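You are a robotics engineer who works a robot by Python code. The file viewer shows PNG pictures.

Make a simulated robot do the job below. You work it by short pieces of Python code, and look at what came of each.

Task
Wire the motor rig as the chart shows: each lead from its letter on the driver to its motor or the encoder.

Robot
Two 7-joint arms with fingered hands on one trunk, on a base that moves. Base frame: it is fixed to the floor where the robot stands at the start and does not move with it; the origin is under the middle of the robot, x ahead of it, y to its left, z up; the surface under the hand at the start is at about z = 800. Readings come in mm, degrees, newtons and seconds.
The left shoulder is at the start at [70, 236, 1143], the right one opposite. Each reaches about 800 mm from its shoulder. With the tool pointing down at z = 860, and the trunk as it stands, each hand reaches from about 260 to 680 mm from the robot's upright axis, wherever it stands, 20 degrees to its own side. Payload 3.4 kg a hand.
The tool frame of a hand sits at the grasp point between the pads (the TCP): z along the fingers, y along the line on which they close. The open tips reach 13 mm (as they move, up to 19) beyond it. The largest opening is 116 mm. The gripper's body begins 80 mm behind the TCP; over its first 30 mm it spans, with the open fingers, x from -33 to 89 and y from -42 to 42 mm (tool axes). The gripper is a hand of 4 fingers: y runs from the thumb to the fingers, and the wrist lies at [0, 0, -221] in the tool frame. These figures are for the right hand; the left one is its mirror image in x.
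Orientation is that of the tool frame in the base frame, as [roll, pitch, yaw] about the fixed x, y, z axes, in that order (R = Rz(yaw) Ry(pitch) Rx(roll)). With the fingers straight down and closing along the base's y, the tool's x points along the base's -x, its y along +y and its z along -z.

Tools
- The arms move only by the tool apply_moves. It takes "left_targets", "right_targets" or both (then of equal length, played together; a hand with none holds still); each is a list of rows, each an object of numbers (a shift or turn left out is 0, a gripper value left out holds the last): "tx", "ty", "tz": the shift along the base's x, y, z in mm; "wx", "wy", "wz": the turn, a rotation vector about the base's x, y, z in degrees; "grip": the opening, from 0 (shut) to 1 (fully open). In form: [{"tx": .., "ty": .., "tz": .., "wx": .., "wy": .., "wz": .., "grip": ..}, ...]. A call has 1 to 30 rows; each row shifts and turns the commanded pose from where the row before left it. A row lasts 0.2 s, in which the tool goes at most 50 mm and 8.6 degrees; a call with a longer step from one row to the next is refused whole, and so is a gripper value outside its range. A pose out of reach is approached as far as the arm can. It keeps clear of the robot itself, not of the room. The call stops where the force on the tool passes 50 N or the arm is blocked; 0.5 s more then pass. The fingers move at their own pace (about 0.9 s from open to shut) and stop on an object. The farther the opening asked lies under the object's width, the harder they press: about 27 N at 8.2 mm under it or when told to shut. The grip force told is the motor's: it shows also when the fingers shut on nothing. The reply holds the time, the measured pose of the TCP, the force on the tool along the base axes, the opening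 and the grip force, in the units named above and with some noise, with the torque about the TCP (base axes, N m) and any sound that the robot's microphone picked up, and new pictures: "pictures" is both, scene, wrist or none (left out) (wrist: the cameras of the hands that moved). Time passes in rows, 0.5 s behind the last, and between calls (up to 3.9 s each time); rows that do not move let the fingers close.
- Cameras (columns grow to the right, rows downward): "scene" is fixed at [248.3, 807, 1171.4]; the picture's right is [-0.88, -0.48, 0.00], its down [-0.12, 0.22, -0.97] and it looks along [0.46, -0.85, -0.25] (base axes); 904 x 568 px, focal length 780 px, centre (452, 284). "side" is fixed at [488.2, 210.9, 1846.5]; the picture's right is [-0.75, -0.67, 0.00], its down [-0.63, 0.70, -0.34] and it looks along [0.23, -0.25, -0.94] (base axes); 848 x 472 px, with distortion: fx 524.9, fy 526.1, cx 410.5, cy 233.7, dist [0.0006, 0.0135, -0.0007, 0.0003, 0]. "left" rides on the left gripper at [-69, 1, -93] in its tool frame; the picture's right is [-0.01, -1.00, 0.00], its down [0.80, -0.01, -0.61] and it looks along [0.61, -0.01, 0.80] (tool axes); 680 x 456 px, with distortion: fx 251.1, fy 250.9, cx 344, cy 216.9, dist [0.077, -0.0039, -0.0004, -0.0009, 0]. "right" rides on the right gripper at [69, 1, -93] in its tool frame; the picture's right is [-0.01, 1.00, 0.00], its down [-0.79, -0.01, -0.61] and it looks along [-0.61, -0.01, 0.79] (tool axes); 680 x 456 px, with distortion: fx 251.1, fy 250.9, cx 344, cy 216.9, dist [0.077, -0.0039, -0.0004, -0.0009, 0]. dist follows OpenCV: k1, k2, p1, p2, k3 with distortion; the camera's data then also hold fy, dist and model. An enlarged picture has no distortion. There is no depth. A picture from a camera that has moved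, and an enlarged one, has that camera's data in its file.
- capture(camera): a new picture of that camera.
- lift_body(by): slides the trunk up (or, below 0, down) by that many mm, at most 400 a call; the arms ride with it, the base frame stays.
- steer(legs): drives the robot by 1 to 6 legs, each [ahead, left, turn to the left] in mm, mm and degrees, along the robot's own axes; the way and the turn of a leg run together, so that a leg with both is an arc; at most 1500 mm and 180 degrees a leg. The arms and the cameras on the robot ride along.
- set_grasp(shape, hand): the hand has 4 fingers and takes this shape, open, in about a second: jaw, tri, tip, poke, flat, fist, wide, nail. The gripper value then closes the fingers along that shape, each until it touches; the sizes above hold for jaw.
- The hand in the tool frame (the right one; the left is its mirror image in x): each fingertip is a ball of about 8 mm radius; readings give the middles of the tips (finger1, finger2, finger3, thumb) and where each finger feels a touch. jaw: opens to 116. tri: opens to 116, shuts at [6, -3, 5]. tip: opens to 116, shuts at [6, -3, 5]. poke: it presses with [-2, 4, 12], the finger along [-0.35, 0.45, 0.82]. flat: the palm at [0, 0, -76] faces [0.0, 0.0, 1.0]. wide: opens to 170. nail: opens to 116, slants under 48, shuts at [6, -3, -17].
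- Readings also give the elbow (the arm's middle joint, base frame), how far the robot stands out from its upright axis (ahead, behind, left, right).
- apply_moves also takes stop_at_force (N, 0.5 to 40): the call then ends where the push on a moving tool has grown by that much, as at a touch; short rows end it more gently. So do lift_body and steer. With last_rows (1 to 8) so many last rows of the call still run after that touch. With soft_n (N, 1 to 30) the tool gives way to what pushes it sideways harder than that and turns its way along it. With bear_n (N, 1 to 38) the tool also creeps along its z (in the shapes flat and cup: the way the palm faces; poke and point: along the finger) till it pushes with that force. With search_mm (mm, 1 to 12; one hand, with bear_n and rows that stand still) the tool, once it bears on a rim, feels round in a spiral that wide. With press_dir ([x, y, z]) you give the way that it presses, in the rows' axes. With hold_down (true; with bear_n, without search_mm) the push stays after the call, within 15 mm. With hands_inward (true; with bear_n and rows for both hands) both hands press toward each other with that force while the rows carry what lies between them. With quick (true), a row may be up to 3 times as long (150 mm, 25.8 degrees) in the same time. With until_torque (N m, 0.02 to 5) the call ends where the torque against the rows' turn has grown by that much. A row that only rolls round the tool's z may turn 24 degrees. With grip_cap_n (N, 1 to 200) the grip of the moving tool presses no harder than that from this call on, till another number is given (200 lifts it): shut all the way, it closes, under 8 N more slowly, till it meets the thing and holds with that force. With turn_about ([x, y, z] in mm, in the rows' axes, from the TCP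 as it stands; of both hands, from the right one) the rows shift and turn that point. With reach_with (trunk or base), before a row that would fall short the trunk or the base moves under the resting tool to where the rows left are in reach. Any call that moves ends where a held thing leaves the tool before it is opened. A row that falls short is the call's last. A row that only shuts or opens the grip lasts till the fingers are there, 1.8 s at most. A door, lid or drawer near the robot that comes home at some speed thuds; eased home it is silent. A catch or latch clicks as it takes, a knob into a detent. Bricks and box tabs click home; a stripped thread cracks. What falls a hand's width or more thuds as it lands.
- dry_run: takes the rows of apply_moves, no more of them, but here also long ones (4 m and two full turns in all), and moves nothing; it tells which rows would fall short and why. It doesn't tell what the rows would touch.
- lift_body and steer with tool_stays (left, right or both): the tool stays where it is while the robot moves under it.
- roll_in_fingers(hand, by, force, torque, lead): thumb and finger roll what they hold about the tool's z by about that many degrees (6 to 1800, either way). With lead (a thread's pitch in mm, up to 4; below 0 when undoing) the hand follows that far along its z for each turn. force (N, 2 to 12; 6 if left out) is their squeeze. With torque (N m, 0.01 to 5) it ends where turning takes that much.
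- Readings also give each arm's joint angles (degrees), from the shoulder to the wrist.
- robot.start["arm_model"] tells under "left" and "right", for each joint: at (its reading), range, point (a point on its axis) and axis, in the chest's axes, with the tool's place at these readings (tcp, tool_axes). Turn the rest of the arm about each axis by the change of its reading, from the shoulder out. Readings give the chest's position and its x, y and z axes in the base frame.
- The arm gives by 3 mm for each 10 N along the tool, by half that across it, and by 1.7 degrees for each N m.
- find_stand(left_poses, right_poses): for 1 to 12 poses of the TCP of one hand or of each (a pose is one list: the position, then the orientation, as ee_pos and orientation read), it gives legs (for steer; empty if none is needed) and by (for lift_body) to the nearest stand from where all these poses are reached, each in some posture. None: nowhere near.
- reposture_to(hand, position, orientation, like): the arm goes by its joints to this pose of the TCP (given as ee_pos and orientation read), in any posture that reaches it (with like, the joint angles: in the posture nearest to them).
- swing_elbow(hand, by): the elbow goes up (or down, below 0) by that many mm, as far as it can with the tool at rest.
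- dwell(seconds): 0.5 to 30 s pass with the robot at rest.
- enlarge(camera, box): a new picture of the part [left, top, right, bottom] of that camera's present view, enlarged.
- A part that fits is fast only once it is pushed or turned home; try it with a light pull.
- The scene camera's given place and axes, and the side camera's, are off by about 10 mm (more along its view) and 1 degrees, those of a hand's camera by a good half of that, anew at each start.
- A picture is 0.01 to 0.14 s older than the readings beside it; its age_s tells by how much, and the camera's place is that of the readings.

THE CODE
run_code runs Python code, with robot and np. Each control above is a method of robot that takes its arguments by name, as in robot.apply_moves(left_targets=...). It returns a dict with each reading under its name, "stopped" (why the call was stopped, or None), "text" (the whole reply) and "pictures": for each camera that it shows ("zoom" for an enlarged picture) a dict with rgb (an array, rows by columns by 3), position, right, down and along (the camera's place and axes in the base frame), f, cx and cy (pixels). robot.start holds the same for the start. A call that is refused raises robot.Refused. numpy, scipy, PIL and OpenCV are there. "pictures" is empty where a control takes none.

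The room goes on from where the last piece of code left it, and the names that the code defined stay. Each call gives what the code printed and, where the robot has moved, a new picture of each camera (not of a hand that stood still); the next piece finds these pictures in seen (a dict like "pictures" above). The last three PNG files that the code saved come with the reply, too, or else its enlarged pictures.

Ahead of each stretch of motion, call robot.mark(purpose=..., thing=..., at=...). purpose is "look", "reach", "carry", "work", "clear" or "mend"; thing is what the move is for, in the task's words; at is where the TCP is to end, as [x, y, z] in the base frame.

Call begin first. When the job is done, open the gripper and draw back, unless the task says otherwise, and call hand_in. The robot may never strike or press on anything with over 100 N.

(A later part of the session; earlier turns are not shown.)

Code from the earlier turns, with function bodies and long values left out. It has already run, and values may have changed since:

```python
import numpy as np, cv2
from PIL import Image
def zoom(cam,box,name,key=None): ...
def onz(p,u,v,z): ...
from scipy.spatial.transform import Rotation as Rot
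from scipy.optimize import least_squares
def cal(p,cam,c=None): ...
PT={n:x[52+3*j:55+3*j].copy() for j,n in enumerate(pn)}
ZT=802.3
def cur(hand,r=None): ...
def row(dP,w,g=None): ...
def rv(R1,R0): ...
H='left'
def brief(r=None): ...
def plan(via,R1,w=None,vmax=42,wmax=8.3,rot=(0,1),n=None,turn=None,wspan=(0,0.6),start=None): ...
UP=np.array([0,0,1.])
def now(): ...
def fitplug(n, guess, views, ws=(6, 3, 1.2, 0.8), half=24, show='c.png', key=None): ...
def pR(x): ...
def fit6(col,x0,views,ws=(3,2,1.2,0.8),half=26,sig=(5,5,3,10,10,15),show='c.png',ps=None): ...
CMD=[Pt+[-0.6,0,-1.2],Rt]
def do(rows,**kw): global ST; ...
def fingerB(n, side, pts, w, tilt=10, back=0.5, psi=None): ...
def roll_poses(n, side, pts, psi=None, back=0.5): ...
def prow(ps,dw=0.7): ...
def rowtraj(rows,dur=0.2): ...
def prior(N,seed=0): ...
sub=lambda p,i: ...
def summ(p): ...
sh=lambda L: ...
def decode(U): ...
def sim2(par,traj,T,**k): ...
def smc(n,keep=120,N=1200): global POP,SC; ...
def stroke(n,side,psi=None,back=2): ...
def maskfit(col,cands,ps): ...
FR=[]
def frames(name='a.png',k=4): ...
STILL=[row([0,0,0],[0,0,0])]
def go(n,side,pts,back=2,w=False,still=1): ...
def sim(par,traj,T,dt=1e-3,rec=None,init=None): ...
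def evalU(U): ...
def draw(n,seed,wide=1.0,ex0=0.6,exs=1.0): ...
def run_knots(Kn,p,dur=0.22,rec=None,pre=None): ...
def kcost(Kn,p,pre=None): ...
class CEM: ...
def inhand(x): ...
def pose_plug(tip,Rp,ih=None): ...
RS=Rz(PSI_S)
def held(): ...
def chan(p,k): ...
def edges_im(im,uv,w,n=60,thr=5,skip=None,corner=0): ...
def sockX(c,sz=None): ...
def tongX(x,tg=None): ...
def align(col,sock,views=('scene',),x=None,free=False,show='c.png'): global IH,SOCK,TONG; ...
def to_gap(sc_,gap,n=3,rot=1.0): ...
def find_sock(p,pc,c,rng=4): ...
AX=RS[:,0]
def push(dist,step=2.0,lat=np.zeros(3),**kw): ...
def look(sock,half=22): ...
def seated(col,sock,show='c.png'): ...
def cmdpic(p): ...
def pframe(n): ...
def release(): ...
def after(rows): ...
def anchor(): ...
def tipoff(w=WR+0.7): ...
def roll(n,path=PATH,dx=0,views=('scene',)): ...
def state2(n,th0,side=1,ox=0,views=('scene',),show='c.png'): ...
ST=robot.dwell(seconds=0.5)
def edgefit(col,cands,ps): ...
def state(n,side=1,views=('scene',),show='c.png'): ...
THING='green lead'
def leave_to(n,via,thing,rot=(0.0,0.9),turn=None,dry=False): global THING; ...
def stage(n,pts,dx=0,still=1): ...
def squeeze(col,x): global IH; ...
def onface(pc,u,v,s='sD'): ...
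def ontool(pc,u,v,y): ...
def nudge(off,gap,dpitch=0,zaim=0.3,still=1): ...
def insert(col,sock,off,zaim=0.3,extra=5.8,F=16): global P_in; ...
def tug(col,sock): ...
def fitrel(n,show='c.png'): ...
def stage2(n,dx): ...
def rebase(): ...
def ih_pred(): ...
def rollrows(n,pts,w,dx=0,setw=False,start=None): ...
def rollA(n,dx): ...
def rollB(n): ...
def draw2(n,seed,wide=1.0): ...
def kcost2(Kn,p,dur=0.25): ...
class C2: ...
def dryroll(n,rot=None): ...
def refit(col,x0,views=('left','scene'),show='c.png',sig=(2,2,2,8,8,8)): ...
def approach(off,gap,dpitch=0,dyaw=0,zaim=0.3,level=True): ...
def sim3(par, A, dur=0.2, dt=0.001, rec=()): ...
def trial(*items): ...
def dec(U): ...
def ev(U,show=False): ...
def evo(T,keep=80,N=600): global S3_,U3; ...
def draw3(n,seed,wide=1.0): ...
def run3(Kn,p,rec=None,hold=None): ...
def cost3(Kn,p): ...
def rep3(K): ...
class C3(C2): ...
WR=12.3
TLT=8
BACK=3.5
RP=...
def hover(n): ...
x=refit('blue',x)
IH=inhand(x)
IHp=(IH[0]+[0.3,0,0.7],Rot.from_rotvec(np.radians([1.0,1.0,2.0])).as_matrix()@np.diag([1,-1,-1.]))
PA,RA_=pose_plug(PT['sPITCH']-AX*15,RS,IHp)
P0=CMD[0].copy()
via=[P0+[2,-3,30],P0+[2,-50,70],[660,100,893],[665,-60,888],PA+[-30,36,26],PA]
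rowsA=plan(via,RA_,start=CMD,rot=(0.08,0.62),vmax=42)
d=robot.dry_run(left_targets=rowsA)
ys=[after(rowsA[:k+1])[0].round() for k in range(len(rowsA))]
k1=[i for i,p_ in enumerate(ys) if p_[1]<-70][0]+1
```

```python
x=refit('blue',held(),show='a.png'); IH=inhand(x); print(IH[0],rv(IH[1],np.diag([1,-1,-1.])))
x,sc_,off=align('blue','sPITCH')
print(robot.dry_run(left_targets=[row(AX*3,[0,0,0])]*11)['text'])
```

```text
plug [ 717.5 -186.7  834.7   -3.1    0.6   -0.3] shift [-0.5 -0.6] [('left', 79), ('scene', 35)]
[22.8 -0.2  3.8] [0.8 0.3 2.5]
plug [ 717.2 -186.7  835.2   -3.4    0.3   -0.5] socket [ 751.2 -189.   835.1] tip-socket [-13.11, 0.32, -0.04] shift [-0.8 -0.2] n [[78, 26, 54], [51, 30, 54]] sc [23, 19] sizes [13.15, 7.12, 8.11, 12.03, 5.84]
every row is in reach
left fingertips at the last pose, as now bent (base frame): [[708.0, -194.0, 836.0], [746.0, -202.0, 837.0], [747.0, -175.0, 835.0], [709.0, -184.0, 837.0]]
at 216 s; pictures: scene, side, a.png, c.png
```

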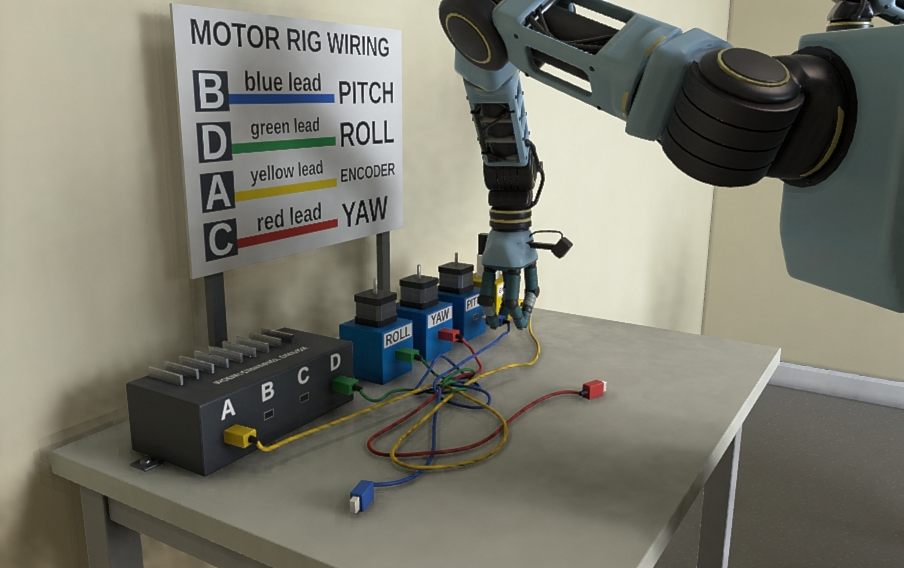

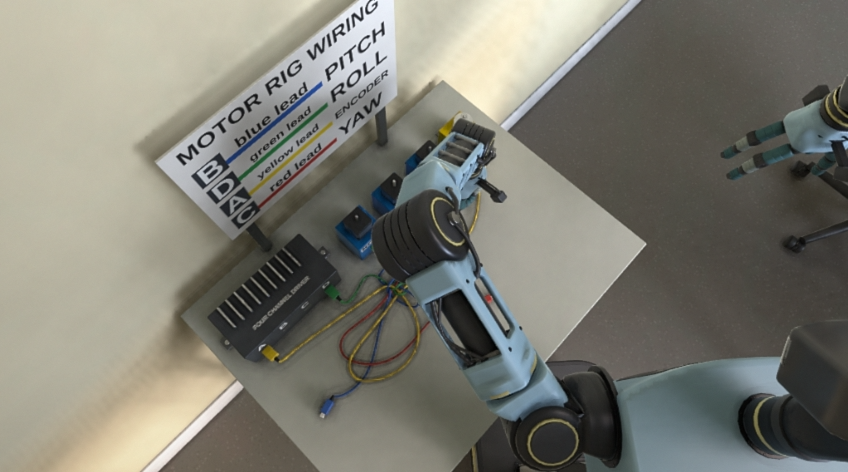

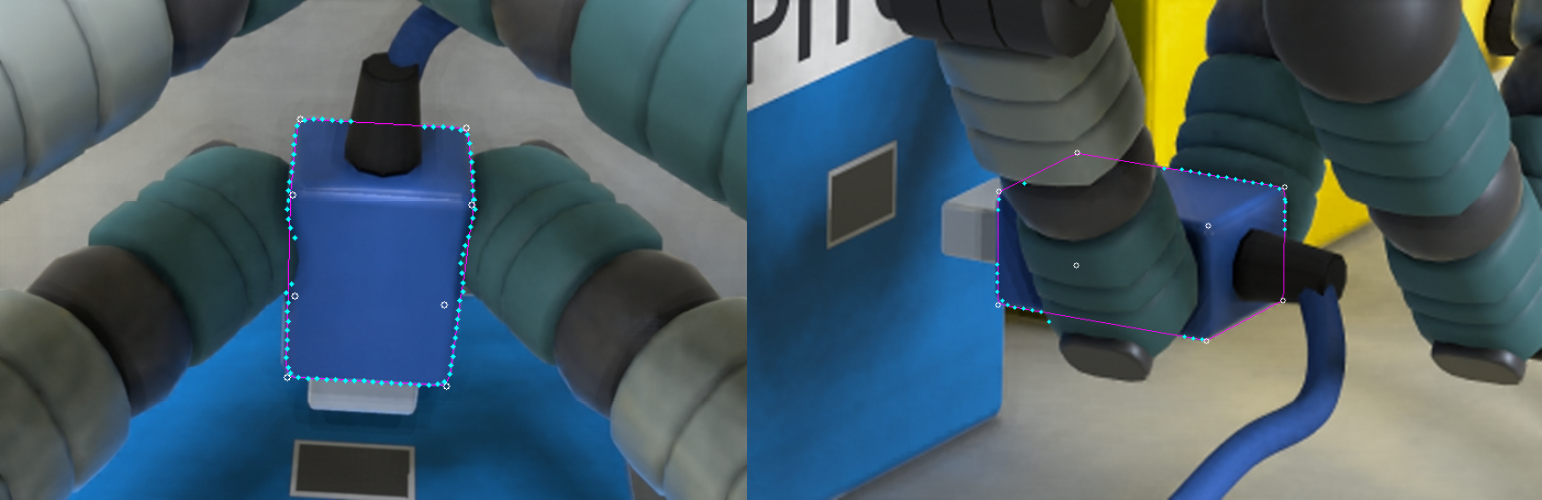

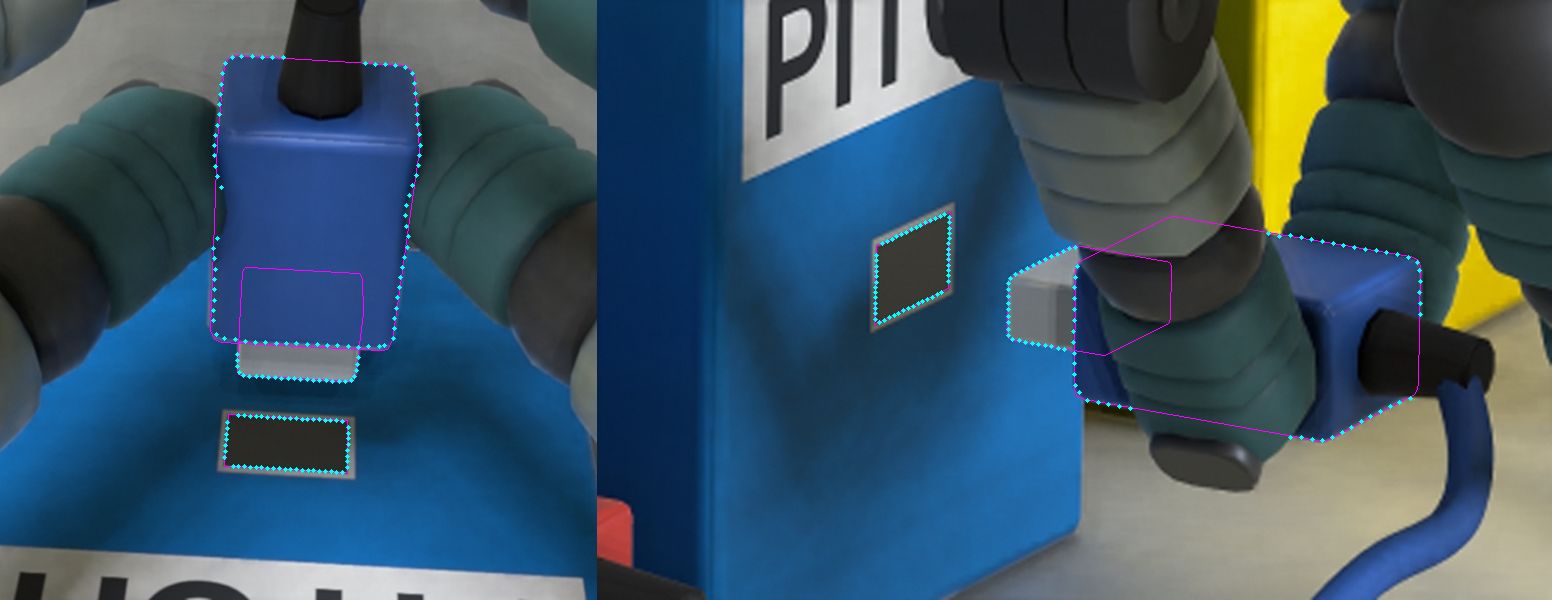

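```python
approach(off,3.2,dpitch=-0.5,dyaw=-0.8,zaim=0.2)
x,sc_,off=align('blue','sPITCH',show='a.png')
if abs(off[1])<0.6 and abs(off[2]-0.2)<0.55: d=insert('blue','sPITCH',off,zaim=0.2)
```

```text
actual-cmd [0.3, 0.11, 0.76] [-0.03, 0.07, 0.25] reading-actual [-0.7, -0.5, -1.3]
t 216.9 stopped None | tcp [ 703.5 -187.6  838.9] ori [179.5, 0.3, -1.0] | pinch [ 722.4 -187.4  835.1] w 5.7 gf 19.9 F [-0.2, 1.4, -0.1] M [0.03, 0.01, 0.01]
  q [-59.2, 147.1, 27.0, 88.9, -54.8, 50.4, 163.0] elbow [613.6, 44.9, 1241.3] tips [[-19.7, 5.8, 4.0], [19.0, 12.9, 2.9], [18.8, -14.0, 4.5], [-18.8, -4.2, 3.9]]
   ['left_mean force: [0.37, 0.88, 0.04]', 'left_touch: [-, [19.1, 7.1, 3.3], [17.6, -10.1, 4.8], -]', "left joints allow a turn about the tool's z of: [340.0, -10.0]"]
plug [ 727.  -187.4  836.4   -3.9   -0.4   -0.4] socket [ 752.3 -189.2  836.1] tip-socket [-4.49, 0.15, 0.45] shift [0.1 0.9] n [[78, 24, 31], [51, 29, 41]] sc [13, 13] sizes [13.15, 7.13, 8.11, 12.03, 5.84]
actual-cmd [-4.42, 0.46, 0.58] [0.19, 0.34, 0.22] reading-actual [0.4, -0.5, -0.5]
t 219.3 stopped None | tcp [ 718.2 -188.3  839.3] ori [179.6, 0.4, -1.1] | pinch [ 737.1 -188.1  835.5] w 5.7 gf 19.8 F [-13.4, 1.4, -0.1] M [0.01, 0.03, 0.01]
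  q [-61.4, 147.0, 28.0, 84.2, -53.2, 52.2, 159.2] elbow [615.5, 42.7, 1232.9] tips [[-19.7, 5.8, 4.0], [19.0, 12.9, 2.9], [18.8, -14.0, 4.5], [-18.8, -4.2, 3.9]]
   ['left_mean force: [-12.05, 1.59, -0.14]', 'left_touch: [-, [19.3, 7.7, 3.1], [18.1, -10.2, 4.1], -]', "left joints allow a turn about the tool's z of: [330.0, -10.0]", 'heard: snap']
short by [-1.1  0.1  0.4]
plug [ 739.1 -188.   835.5   -3.1    1.3    0.1] shift [ 0.1 -0.3] [('left', 77), ('scene', 44)]
front face - socket [-0.6  0.2 -0.1]
at 219 s; pictures: scene, left, side, a.png, c.png
```

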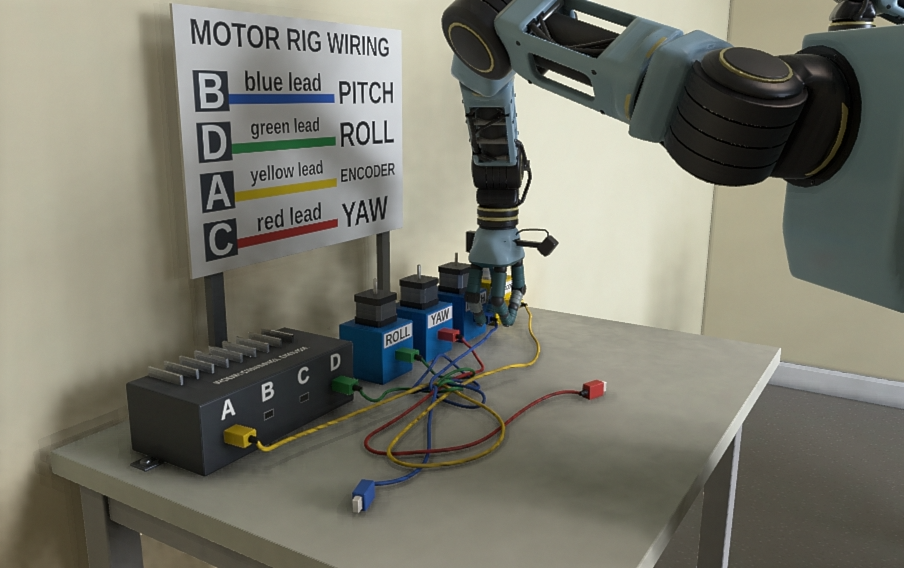

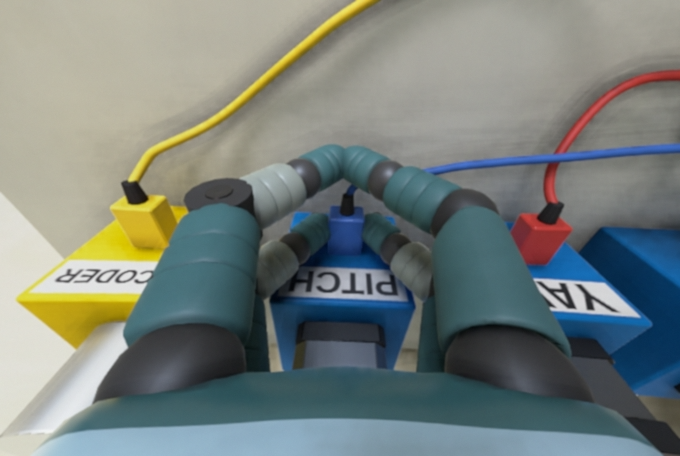

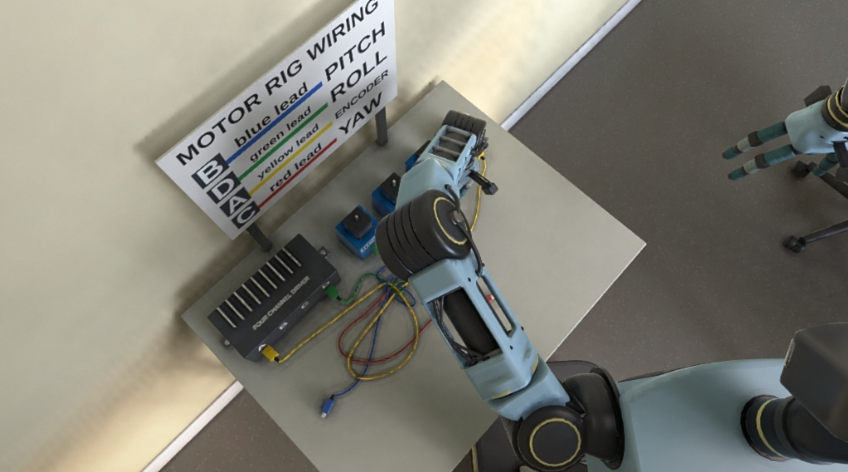

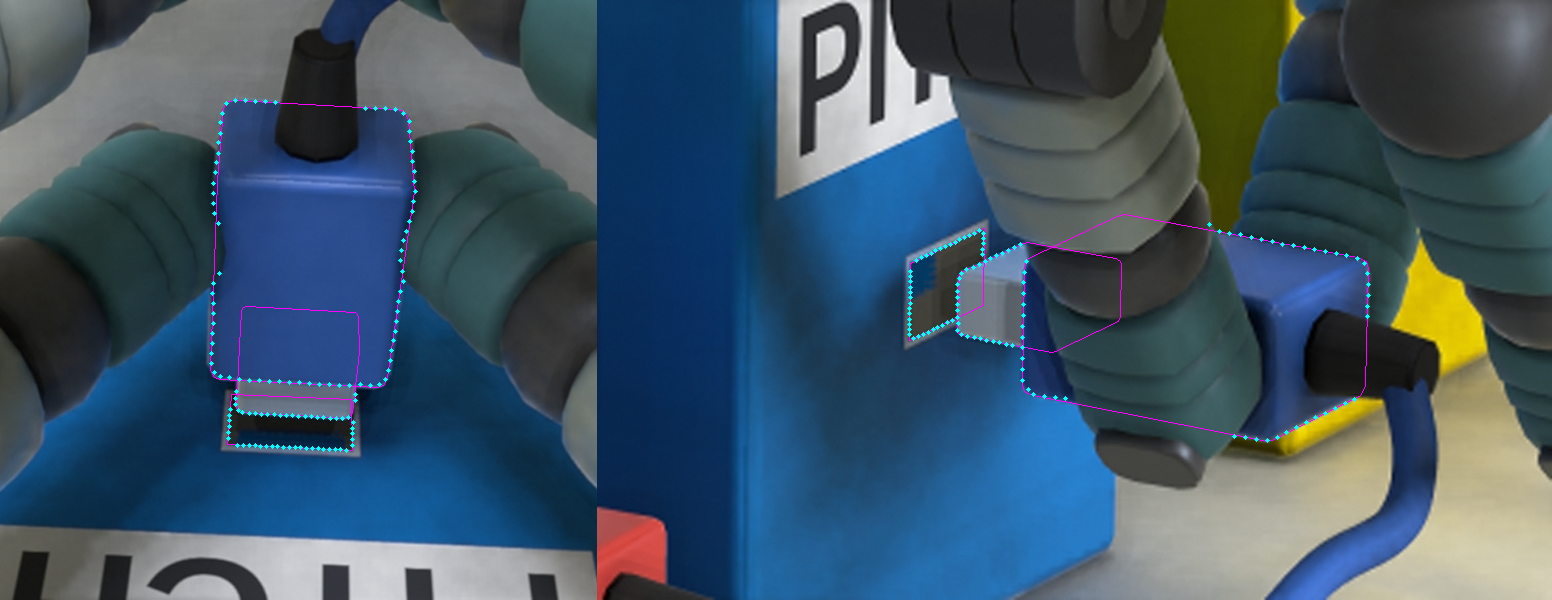

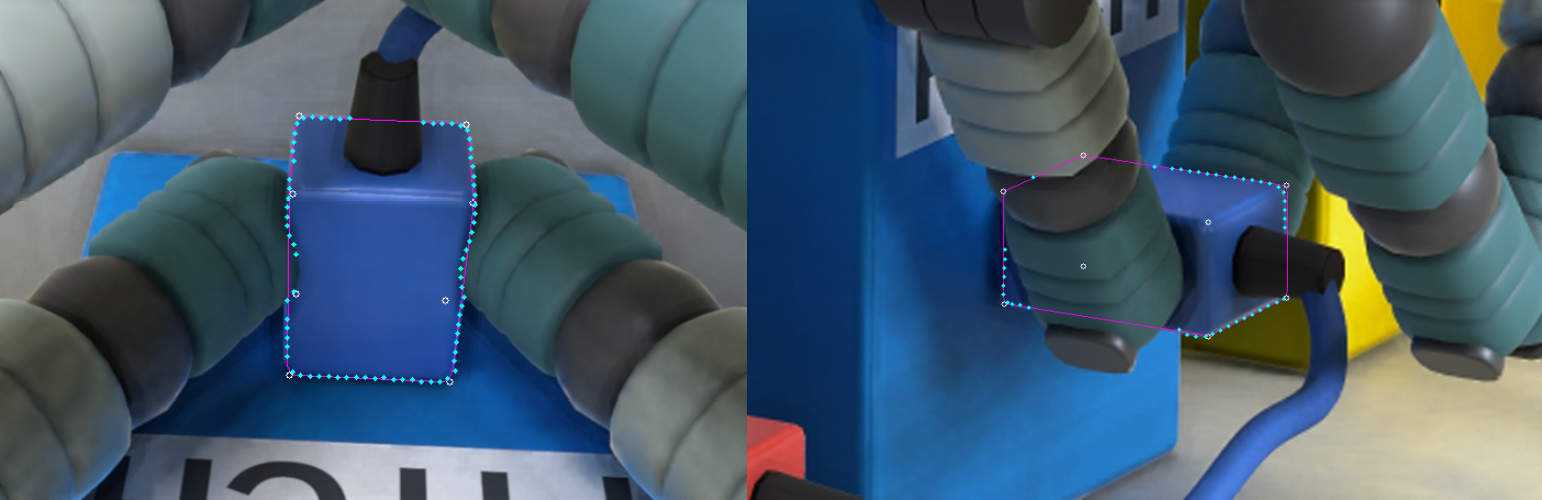

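```python
d=tug('blue','sPITCH')
pc=cal(robot.capture(camera='scene')['pictures']['scene'],'scene')
for n,uv,ps_,vs in (('r2',(594,390),-113,['scene']),('b2',(362,494),70,['scene','side'])):
    g=onz(pc,*uv,ZT+9); fitplug(n,[g[0],g[1],ps_],vs,show='a.png' if n=='r2' else None)
dryroll('r2'); dryroll('b2')
a=zoom('scene',[270,280,620,520],'c.png')
```

```text
actual-cmd [2.83, -0.7, 0.99] [0.05, 0.0, 0.15] reading-actual [0.0, 1.8, -1.7]
t 220.4 stopped None | tcp [ 716.4 -186.8  838.5] ori [179.6, 0.1, -1.1] | pinch [ 735.3 -187.   834.3] w 5.7 gf 20.0 F [2.9, -0.2, -1.4] M [-0.03, 0.02, -0.04]
  q [-60.6, 146.1, 28.5, 86.2, -55.4, 52.0, 161.3] elbow [616.6, 49.6, 1234.2] tips [[-19.7, 5.8, 4.0], [19.0, 13.6, 3.8], [18.8, -14.0, 4.5], [-18.8, -4.2, 3.9]]
   ['left_mean force: [2.3, 0.11, -0.53]', 'left_touch: [-, [19.5, 8.3, 4.7], [17.6, -8.6, 3.9], -]', "left joints allow a turn about the tool's z of: [330.0, -10.0]"]
plug [ 739.3 -189.   835.6   -3.     0.3    0.2] shift [-0.2  0.2] [('left', 77), ('scene', 46)]
front face - socket [-0.3 -0.8  0.2]
r2 [ 522.1  -53.6 -113.1] [('scene', 83, 0.04)]
b2 [619.1 294.8 105.5] [('scene', 73, 0.04), ('side', 90, 0.05)]
r2 left hand would fall short: row 2, 3, 4, 5, 6, 7, 8, 9, 10 (row 2: joint 4 at its end (1 is at the shoulder); short by 55.0 mm and 24.0 degrees; another posture of the arm reaches the last pose; with reach_with the robot looks for a place from which the rows are in reach)
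left fingertips at the last pose, as now bent (base frame): [[537.0, -17.0, 814.0], [516.0, -49.0, 808.0], [540.0, -59.0, 810.0], [546.0, -21.0, 816.0]]
b2 every row is in reach
left fingertips at the last pose, as now bent (base frame): [[628.0, 255.0, 814.0], [624.0, 293.0, 808.0], [598.0, 286.0, 810.0], [618.0, 252.0, 816.0]]
at 220 s; pictures: scene, right, side, b.png, a.png, c.png
```

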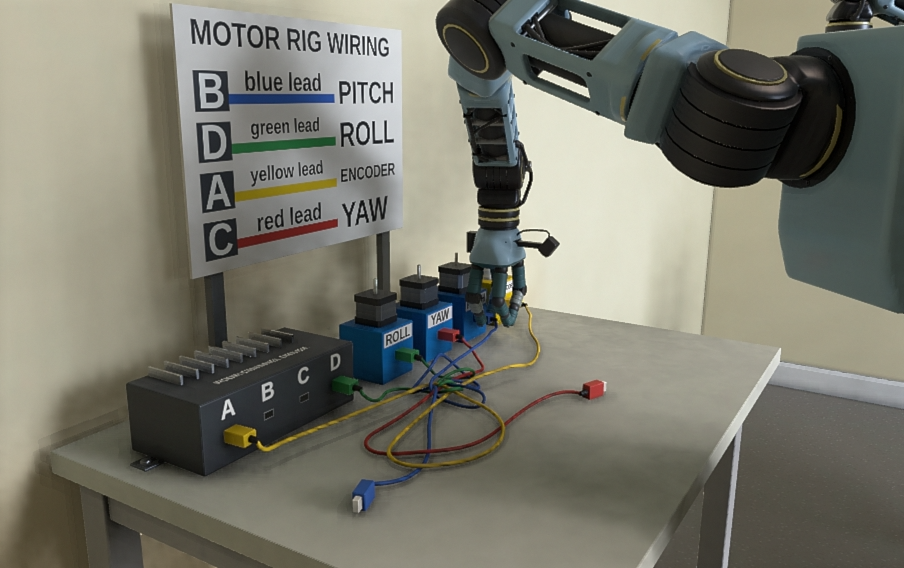

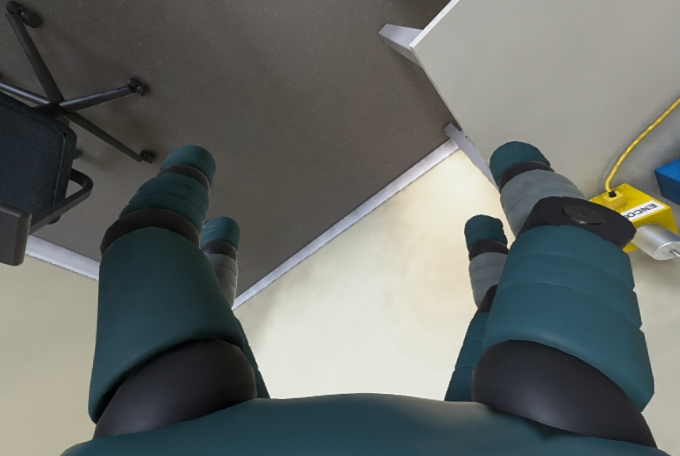

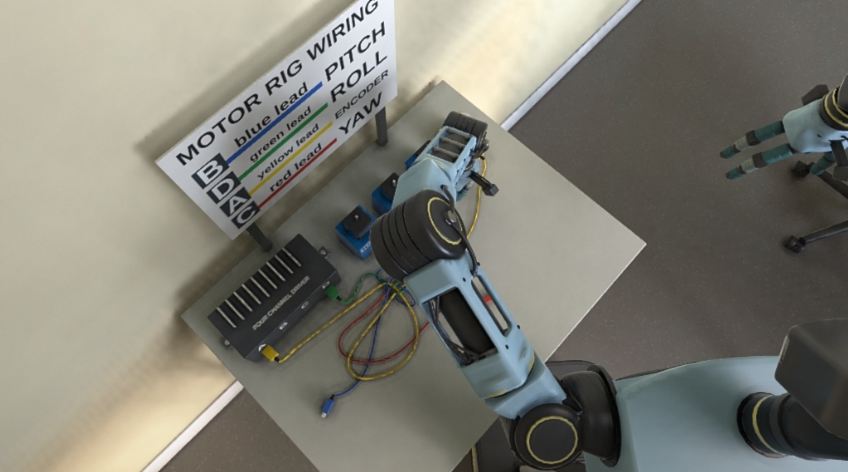

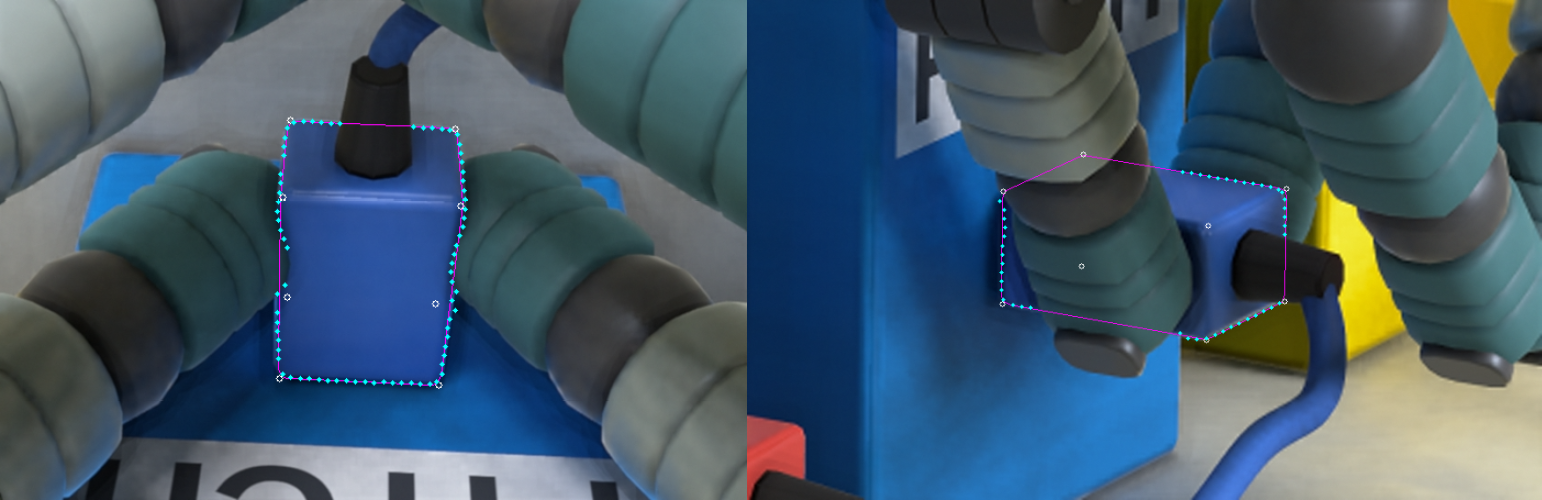

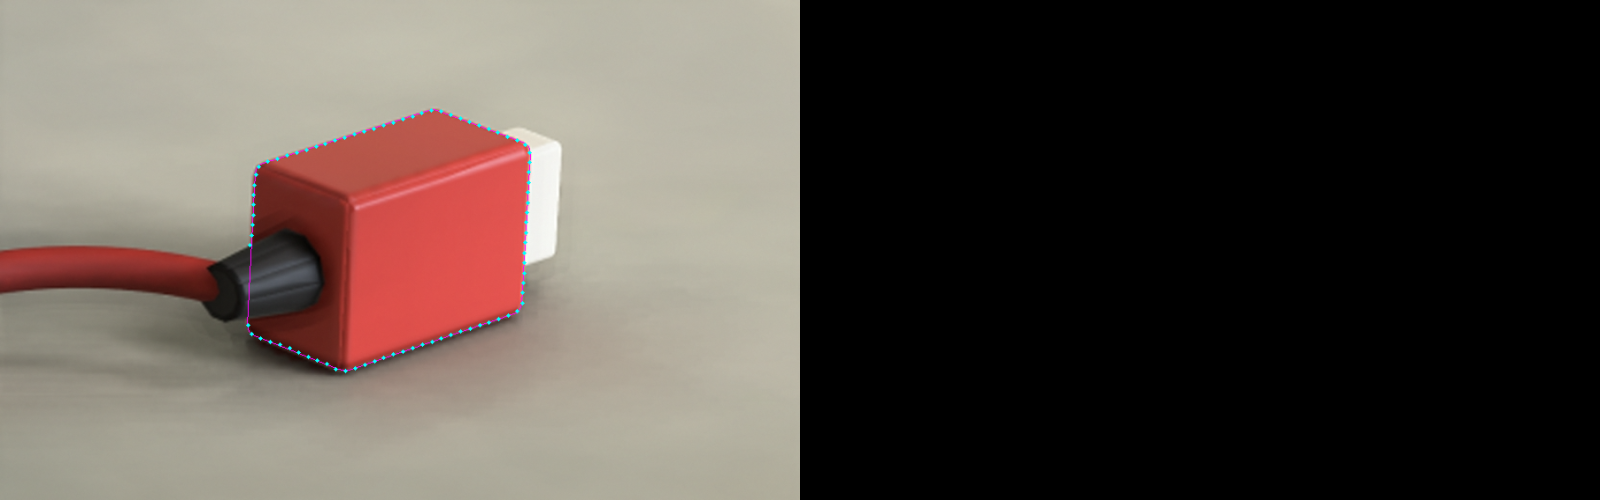

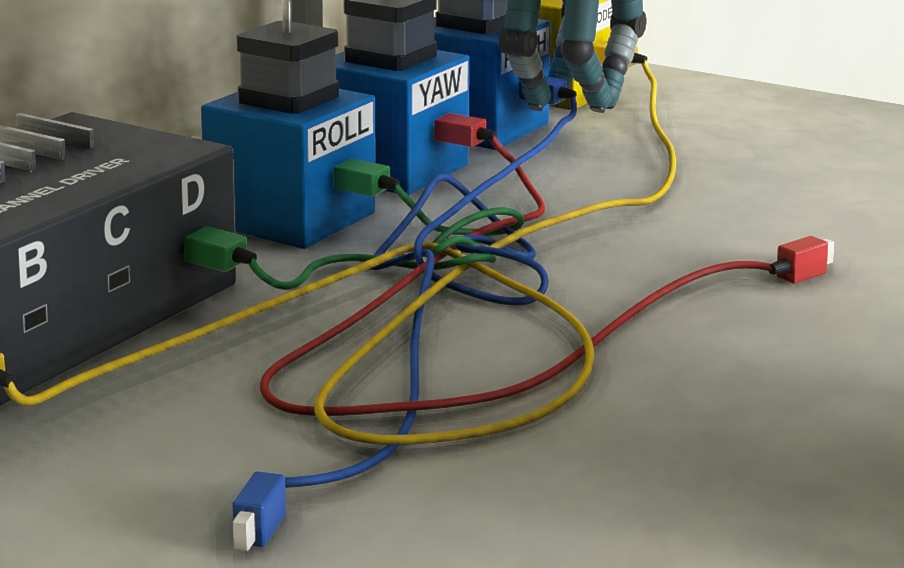

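```python
AM=robot.start['arm_model']['left']; Q0=np.array(AM['at']); RNG=np.array(AM['range']); PTS=np.array(AM['point']); AXS=np.array(AM['axis']); AXS=AXS/np.linalg.norm(AXS,axis=1)[:,None]
CH=np.array(ST['chest position']); CA=np.array(ST['chest axes']).T
def fk(q,dz=0):
    R=np.eye(3); t=np.zeros(3); el=None
    for i in range(7):
        Ri=Rot.from_rotvec(AXS[i]*np.radians(q[i]-Q0[i])).as_matrix(); t=t+R@(PTS[i]-Ri@PTS[i]); R=R@Ri
        if i==3: el=R@PTS[3]+t
    f=lambda p:CH+[0,0,dz]+CA@p
    return f(R@np.array(AM['tcp'])+t),CA@R@np.array(AM['tool_axes']).T,f(el)
q=np.array(ST['left_joint angles']); P,R,el=fk(q); print(P,el,rv(R,cur(H)[1]),cur(H)[0])
def ik(P,R,q0,dz,lam=0.02):
    def res(q):
        p,r,_=fk(q,dz); m=np.maximum(12-np.minimum(q-RNG[:,0],RNG[:,1]-q),0)
        return np.r_[p-P,rv(r,R)*3,(q-q0)*lam,m*0.03]
    s=least_squares(res,np.clip(q0,RNG[:,0]+.1,RNG[:,1]-.1),bounds=(RNG[:,0],RNG[:,1])); return s.x,np.linalg.norm(s.fun[:6])
def seq(poses,q,dz,n=6):
    P0,R0,_=fk(q,dz); out=[]
    for nm,(P,R) in poses:
        w=rv(R,R0); worst=0
        for k in range(1,n+1):
            q,e=ik(P0+(P-P0)*k/n,Rot.from_rotvec(np.radians(w*k/n)).as_matrix()@R0,q,dz); worst=max(worst,e)
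        P0,R0=P,R; print('  ',nm,q.round(),'err',round(worst,1),round(e,1),'margin',np.minimum(q-RNG[:,0],RNG[:,1]-q).min().round(),'elbow',fk(q,dz)[2].round())
    return q
endp=lambda n:roll_poses(n,1,[(15,7,3.9,WR,TLT)],back=BACK)[0][:2]
poses=[('r2 hover',hover('r2')),('r2 end',endp('r2')),('C',pose_plug(PT['sC'],RS)),('b2 hover',hover('b2')),('b2 end',endp('b2')),('B',pose_plug(PT['sB'],RS))]
for dz in (80,120,160,200):
    print(dz); seq(poses,q,dz)
ori=lambda P,R:[*P,*Rot.from_matrix(R).as_euler('xyz',degrees=True)]
print(robot.find_stand(left_poses=[[float(v) for v in ori(*p)] for _,p in poses]))
```

```text
[ 715.9 -186.4  842.2] [ 618.4   48.9 1234.9] [-0.3 -0.1 -0. ] [ 716.4 -186.8  838.5]
80
   r2 hover [ -66.  147.   17.  143. -138.   57.  144.] err 4.9 4.9 margin 0.0 elbow [ 625.   44. 1292.]
   r2 end [ -66.  143.   18.  132. -119.   45.  119.] err 2.5 0.0 margin 0.0 elbow [ 629.   62. 1287.]
   C [-12. 116. -48. 102. -60.  31. 121.] err 0.0 0.0 margin 31.0 elbow [ 576.  256. 1315.]
   b2 hover [-11. 117. -72.  97.  -5.  39. 165.] err 0.0 0.0 margin 7.0 elbow [ 568.  265. 1319.]
   b2 end [ -1. 119. -83. 110.   2.  15. 154.] err 0.0 0.0 margin 18.0 elbow [ 552.  278. 1329.]
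   B [ -9. 116. -57.  97. -46.  29. 103.] err 0.0 0.0 margin 31.0 elbow [ 571.  262. 1318.]
120
   r2 hover [ -66.  147.   11.  139. -144.   47.  145.] err 28.9 28.9 margin 0.0 elbow [ 626.   46. 1330.]
   r2 end [ -66.  147.   10.  129. -124.   33.  124.] err 27.2 24.4 margin 0.0 elbow [ 626.   46. 1330.]
   C [-26. 111. -38.  97. -60.  27. 121.] err 3.5 0.0 margin 36.0 elbow [ 592.  248. 1326.]
   b2 hover [-19. 110. -66.  91.  -3.  36. 164.] err 0.0 0.0 margin 8.0 elbow [ 580.  267. 1324.]
   b2 end [ -5. 111. -80. 105.   6.  13. 149.] err 0.0 0.0 margin 23.0 elbow [ 564.  283. 1332.]
   B [-19. 110. -50.  92. -47.  26. 103.] err 0.0 0.0 margin 37.0 elbow [ 585.  260. 1326.]
160
   r2 hover [ -66.  147.    6.  135. -148.   37.  146.] err 56.7 56.7 margin 0.0 elbow [ 626.   48. 1370.]
   r2 end [ -66.  147.    6.  127. -129.   25.  126.] err 56.7 56.7 margin 0.0 elbow [ 626.   48. 1370.]
   C [-38. 103. -25.  91. -69.  28. 125.] err 38.0 0.0 margin 28.0 elbow [ 595.  256. 1326.]
   b2 hover [-31. 103. -54.  84.  -4.  35. 164.] err 0.0 0.0 margin 8.0 elbow [ 584.  271. 1326.]
   b2 end [-14. 103. -72.  98.  13.  12. 143.] err 0.0 0.0 margin 29.0 elbow [ 573.  284. 1334.]
   B [-35. 104. -36.  86. -49.  24. 104.] err 0.0 0.0 margin 31.0 elbow [ 593.  259. 1331.]
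200
   r2 hover [ -66.  147.    3.  132. -151.   30.  147.] err 87.9 87.9 margin 0.0 elbow [ 627.   50. 1409.]
   r2 end [ -66.  147.    3.  125. -134.   20.  129.] err 91.6 91.6 margin 0.0 elbow [ 627.   50. 1409.]
   C [-66. 101.   0.  86. -70.  25. 126.] err 73.4 5.6 margin 0.0 elbow [ 599.  252. 1336.]
   b2 hover [-56.  94. -26.  76. -12.  35. 169.] err 3.5 0.0 margin 3.0 elbow [ 577.  281. 1325.]
   b2 end [-41.  96. -46.  90.  15.  12. 141.] err 0.0 0.0 margin 25.0 elbow [ 576.  283. 1334.]
   B [-66.  96.  -2.  79. -59.  27. 108.] err 0.0 0.0 margin 0.0 elbow [ 587.  269. 1327.]
{'stopped': None, 'text': 'legs: []\nby: 100.0', 'legs': [], 'by': 100.0, 'pictures': {}}
at 220 s; pictures: scene, side
```

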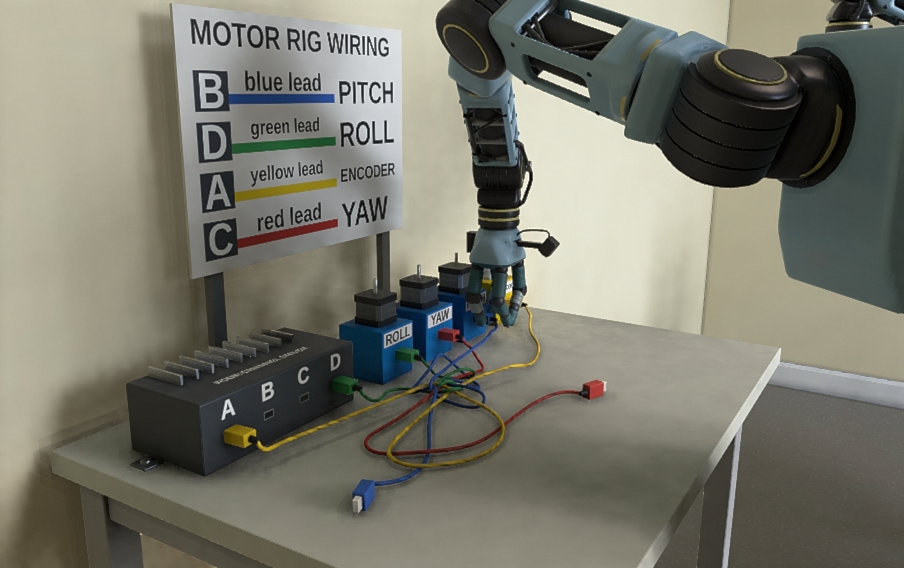

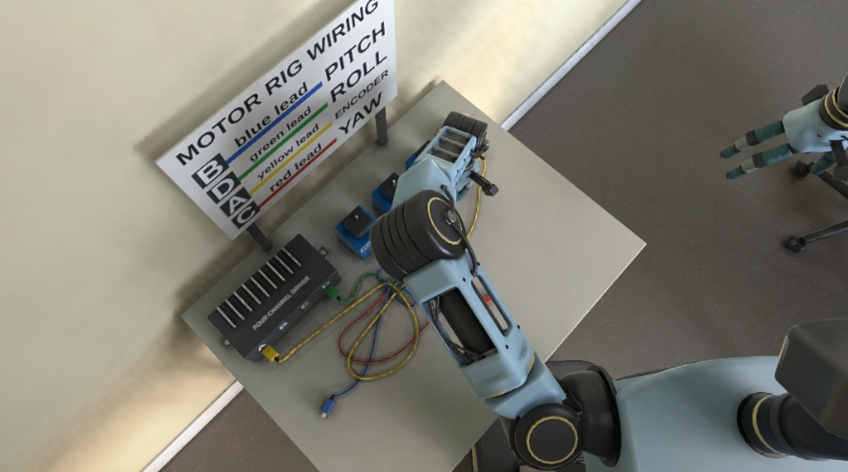

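```python
def family(P,R,dz,q1s=range(-60,171,15)):
    out=[]
    for q1 in q1s:
        best=None
        for g in ([130,-90,110,-80,70,60],[130,20,110,-60,50,120],[100,-60,130,-100,80,0],[120,-100,130,-120,90,-40]):
            f=lambda v:(lambda p,r,_:np.r_[p-P,rv(r,R)*3])(*fk(np.r_[q1,v],dz))
            s=least_squares(f,g,max_nfev=60); q_=np.r_[q1,s.x]; q_=(q_+180)%360-180
            if np.linalg.norm(s.fun)<0.1:
                m=np.minimum(q_-RNG[:,0],RNG[:,1]-q_).min()
                if best is None or m>best[0]: best=(m,q_)
        if best: print('   ',best[1].round(),'margin',round(best[0]),'elbow',fk(best[1],dz)[2].round())
Pn,Rn=cur(H)
print('retreat pose now'); family(Pn+[-10,0,40],Rn,0,range(-60,171,30))
for dz in (100,150):
    print('r2',dz); family(*hover('r2'),dz,range(-60,171,20))
```

```text
retreat pose now
    [-60. 139.  39.  90. 116. -62. -13.] margin 6 elbow [ 624.   77. 1232.]
    [  60.   48.  -56.   90. -110.  100.  169.] margin 3 elbow [ 627.  106. 1055.]
    [ 90.  53. -97.  90. -90.  82. 172.] margin 0 elbow [ 641.  110. 1138.]
    [ 120.   41. -141.   90.  -64.   62.  167.] margin 5 elbow [ 624.   77. 1232.]
r2 100
    [ -20.   48.  -29.  139. -172.   97.   73.] margin -8 elbow [ 474.  271. 1050.]
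    [   0.   62.  -50.  139. -162.   93.   89.] margin 2 elbow [ 544.  253. 1093.]
    [  20.   67.  -71.  139. -158.   90.   98.] margin 5 elbow [ 576.  234. 1120.]
    [  40.   68.  -91.  139. -154.   87.  105.] margin 5 elbow [ 597.  216. 1142.]
    [  60.   66. -112.  139. -151.   84.  111.] margin 5 elbow [ 615.  193. 1165.]
    [  80.   61. -132.  139. -147.   79.  120.] margin 5 elbow [ 632.  160. 1196.]
    [ 100.   44. -153.  139. -143.   68.  135.] margin -6 elbow [ 640.   85. 1252.]
    [ 160.  132.  151.  139. -172.   97.   73.] margin -8 elbow [ 474.  271. 1050.]
r2 150
    [ -20.   45.  -33.  130. -176.   89.   74.] margin -12 elbow [ 465.  268. 1093.]
    [  0.  58. -55. 130.  13. -86. -90.] margin 14 elbow [ 535.  248. 1128.]
    [  20.   63.  -77.  130. -163.   84.   99.] margin 1 elbow [ 571.  225. 1153.]
    [  40.   63.  -98.  130. -159.   81.  107.] margin 5 elbow [ 596.  201. 1175.]
    [  60.   60. -119.  130. -155.   77.  116.] margin 9 elbow [ 617.  169. 1200.]
    [  80.   50. -141.  130. -151.   71.  129.] margin 6 elbow [ 635.  114. 1237.]
    [ 100.   16. -166.  130. -146.   52.  162.] margin -19 elbow [ 599.  -38. 1310.]
    [ 160.  135.  147.  130. -176.   89.   74.] margin -12 elbow [ 465.  268. 1093.]
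at 220 s; pictures: none, as the robot has not moved
```

```python
CH0=CH.copy(); fwd=CA[:,0]*[1,1,0]; lft=CA[:,1]*[1,1,0]
for back,left,dz in ((100,0,0),(150,0,0),(200,0,0),(150,0,40)):
    CH=CH0-fwd*back+lft*left; print(back,left,dz); seq(poses,q,dz)
CH=CH0
p=robot.capture(camera='side')['pictures']['side']; pc=cal(p,'side')
im=Image.fromarray(np.array(p['rgb']).astype(np.uint8)); print(robot.start['text'])
```

```text
100 0 0
   r2 hover [ -52.  137.   28.  134. -109.   60.  112.] err 0.0 0.0 margin 10.0 elbow [ 549.  169. 1251.]
   r2 end [-57. 136.  30. 121. -91.  56.  89.] err 0.0 0.0 margin 9.0 elbow [ 555.  167. 1234.]
   C [ -7. 108. -25.  92. -69.  59. 129.] err 0.0 0.0 margin 39.0 elbow [ 510.  336. 1212.]
   b2 hover [-25. 133. -54.  96.   5.  49. 172.] err 0.0 0.0 margin 0.0 elbow [ 512.  267. 1287.]
   b2 end [-22. 138. -58. 112.  16.  26. 160.] err 0.0 0.0 margin 9.0 elbow [ 500.  259. 1308.]
   B [-26. 130. -37.  90. -27.  41.  99.] err 0.0 0.0 margin 17.0 elbow [ 519.  267. 1276.]
150 0 0
   r2 hover [ -56.  140.   32.  123. -104.   59.  103.] err 0.0 0.0 margin 7.0 elbow [ 516.  189. 1243.]
   r2 end [-62. 140.  34. 109. -84.  57.  81.] err 0.0 0.0 margin 4.0 elbow [ 521.  179. 1225.]
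   C [-40. 105.  13.  81. -73.  65. 129.] err 0.0 0.0 margin 26.0 elbow [ 498.  347. 1181.]
   b2 hover [-38. 136. -46.  89.  14.  53. 172.] err 0.0 0.0 margin 0.0 elbow [ 497.  264. 1274.]
   b2 end [-33. 141. -49. 107.  23.  30. 161.] err 0.0 0.0 margin 6.0 elbow [ 483.  257. 1299.]
   B [-39. 131. -26.  80. -21.  45.  99.] err 0.0 0.0 margin 16.0 elbow [ 503.  270. 1259.]
200 0 0
   r2 hover [-60. 143.  35. 111. -98.  57.  95.] err 0.0 0.0 margin 4.0 elbow [ 481.  203. 1235.]
   r2 end [-66. 146.  36.  95. -77.  57.  72.] err 0.0 0.0 margin 0.0 elbow [ 483.  184. 1217.]
   C [-57. 120.  17.  67. -53.  60. 121.] err 0.0 0.0 margin 9.0 elbow [ 488.  313. 1198.]
   b2 hover [-50. 141. -40.  81.  25.  59. 172.] err 0.0 0.0 margin 0.0 elbow [ 477.  258. 1255.]
   b2 end [-42. 145. -42. 100.  29.  34. 164.] err 0.0 0.0 margin 2.0 elbow [ 461.  255. 1286.]
   B [-52. 134. -16.  67. -16.  51.  99.] err 0.0 0.0 margin 13.0 elbow [ 484.  276. 1234.]
150 0 40
   r2 hover [ -62.  144.   30.  120. -109.   54.  108.] err 0.0 0.0 margin 3.0 elbow [ 518.  164. 1267.]
   r2 end [-66. 146.  30. 105. -85.  50.  82.] err 0.0 0.0 margin 0.0 elbow [ 520.  152. 1254.]
   C [-49. 112.   9.  78. -62.  54. 125.] err 0.0 0.0 margin 17.0 elbow [ 511.  319. 1229.]
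   b2 hover [-44. 131. -40.  86.  14.  50. 172.] err 0.0 0.0 margin 0.0 elbow [ 509.  271. 1286.]
   b2 end [-39. 136. -44. 103.  26.  26. 159.] err 0.0 0.0 margin 11.0 elbow [ 500.  262. 1309.]
   B [-49. 131. -23.  77. -15.  41.  95.] err 0.0 0.0 margin 16.0 elbow [ 517.  257. 1275.]
clock: 0.0
left_ee_pos: [545.6, 211.7, 1076.2]
left_orientation: [-180.0, -0.1, 180.0]
left_force: [-0.7, 0.4, 0.3]
left_moment: [0.01, 0.02, -0.02]
left_width: 116.1
left_grip_force: 0.1
left_shape: jaw
left_fingertips: [[-19.7, 66.2, 4.8], [18.6, 66.2, 4.3], [19.5, -65.6, 4.8], [-18.2, -66.6, 4.7]]
left_joint angles: [94.3, 33.6, -67.2, 73.5, -93.9, 115.0, -50.2]
left_elbow: [312.1, 367.4, 1175.1]
right_ee_pos: [433.3, -194.2, 1094.5]
right_orientation: [-179.9, -0.1, 180.0]
right_force: [0.9, -0.3, 0.3]
right_moment: [0.03, -0.02, 0.0]
right_width: 116.0
right_grip_force: 0.2
right_shape: jaw
right_fingertips: [[19.1, 66.2, 5.3], [-18.9, 65.6, 5.1], [-19.2, -66.0, 5.8], [19.6, -66.0, 4.1]]
right_joint angles: [97.7, 47.1, -67.9, 104.1, -77.3, 115.2, 150.8]
right_elbow: [272.5, -420.4, 1182.5]
trunk travel left (down, up): [-650.0, 290.0]
robot x, y, heading: [1.6, 1.9, 0.1]
stands out: [640.0, 263.0, 440.0, 491.0]
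chest position: [3.0, 0.6, 1142.8]
chest axes: [[1.0, 0.0, -0.0031], [0.0, 1.0, 0.0001], [0.0031, -0.0001, 1.0]]
at 220 s; pictures: none, as the robot has not moved
```

```python
CH=CH0-fwd*85; seq(poses,q,0); CH=CH0
r0=[row(AX*2.5,[0,0,0],28/116),row(UP*5,[0,0,0],28/116),row(UP*14-AX*3,[0,0,0],28/116),row(UP*22-AX*10,[0,0,0],28/116)]
d=robot.dry_run(left_targets=r0); print(d['text'][:300])
if d['text'].startswith('every'):
    robot.mark(purpose='clear',thing=THING,at=after(r0)[0].round().tolist()); do(r0,grip_cap_n=200); brief()
    THING='red lead'; robot.mark(purpose='reach',thing=THING,at=hover('r2')[0].round().tolist())
    ST=robot.steer(legs=[[-85,0,0]]); print(ST['text']); rebase(); print(CMD[0], now()[0])
    dryroll('r2')
```

```text
r2 hover [ -51.  137.   26.  137. -111.   60.  114.] err 0.0 0.0 margin 7.0 elbow [ 558.  161. 1254.]
   r2 end [-56. 135.  29. 124. -93.  56.  91.] err 0.0 0.0 margin 10.0 elbow [ 565.  163. 1236.]
   C [ -5. 112. -32.  95. -66.  55. 127.] err 0.0 0.0 margin 35.0 elbow [ 514.  325. 1229.]
   b2 hover [-21. 132. -58.  98.   3.  48. 172.] err 0.0 0.0 margin 0.0 elbow [ 516.  268. 1290.]
   b2 end [-19. 137. -62. 114.  14.  25. 159.] err 0.0 0.0 margin 10.0 elbow [ 504.  260. 1310.]
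   B [-22. 129. -40.  92. -29.  40.  99.] err 0.0 0.0 margin 18.0 elbow [ 523.  266. 1280.]
every row is in reach
left fingertips at the last pose, as now bent (base frame): [[685.0, -192.0, 876.0], [723.0, -200.0, 876.0], [723.0, -173.0, 876.0], [685.0, -182.0, 877.0]]
actual-cmd [-0.44, 1.29, 0.74] [0.01, 0.04, 0.25] reading-actual [1.8, -0.2, -0.3]
t 221.8 stopped None | tcp [ 704.4 -186.2  880.6] ori [179.6, 0.1, -1.0] | pinch [ 722.8 -186.5  876. ] w 28.0 gf 0.0 F [-0.4, 0.6, 0.4] M [-0.02, -0.01, 0.02]
  q [-53.3, 145.3, 27.8, 91.1, -54.3, 55.3, 163.0] elbow [609.3, 63.5, 1259.2] tips [[-19.6, 22.3, 5.0], [19.1, 22.0, 4.4], [17.8, -22.2, 4.7], [-19.5, -21.6, 4.5]]
   ["left joints allow a turn about the tool's z of: [340.0, -10.0]"]
clock: 223.6
left_ee_pos: [645.9, -126.3, 879.7]
left_orientation: [179.7, 0.2, -1.0]
left_force: [-0.5, -0.1, 0.6]
left_moment: [0.0, -0.01, 0.01]
left_width: 28.0
left_grip_force: 0.1
left_shape: jaw
left_fingertips: [[-19.6, 22.3, 5.0], [19.1, 22.0, 4.4], [17.8, -22.2, 4.7], [-19.5, -21.6, 4.5]]
left_joint angles: [-53.4, 145.3, 27.9, 91.0, -54.2, 55.4, 162.9]
left_elbow: [548.3, 123.0, 1258.8]
right_ee_pos: [251.3, -394.3, 1094.2]
right_orientation: [179.9, -0.3, 134.4]
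right_force: [0.0, 0.1, -0.3]
right_moment: [-0.02, 0.04, 0.0]
right_width: 116.0
right_grip_force: 0.0
right_shape: jaw
right_fingertips: [[19.1, 66.2, 5.3], [-18.9, 65.6, 5.1], [-19.2, -66.0, 5.8], [19.6, -66.0, 4.1]]
right_joint angles: [97.9, 46.9, -67.9, 103.7, -77.1, 115.5, 150.7]
right_elbow: [-19.6, -436.1, 1179.0]
trunk travel left (down, up): [-648.0, 292.0]
robot x, y, heading: [88.3, 52.1, -46.0]
stands out: [579.0, 263.0, 456.0, 491.0]
chest position: [89.1, 49.9, 1142.1]
chest axes: [[0.6979, -0.7162, -0.004], [0.7162, 0.6979, -0.0001], [0.0028, -0.0028, 1.0]]
[ 645.4 -126.   879.5] [ 644.9 -125.6  879.3]
r2 every row is in reach
left fingertips at the last pose, as now bent (base frame): [[522.0, -8.0, 812.0], [508.0, -43.0, 807.0], [548.0, -60.0, 810.0], [563.0, -25.0, 815.0]]
at 224 s; pictures: scene, right, left, side
```

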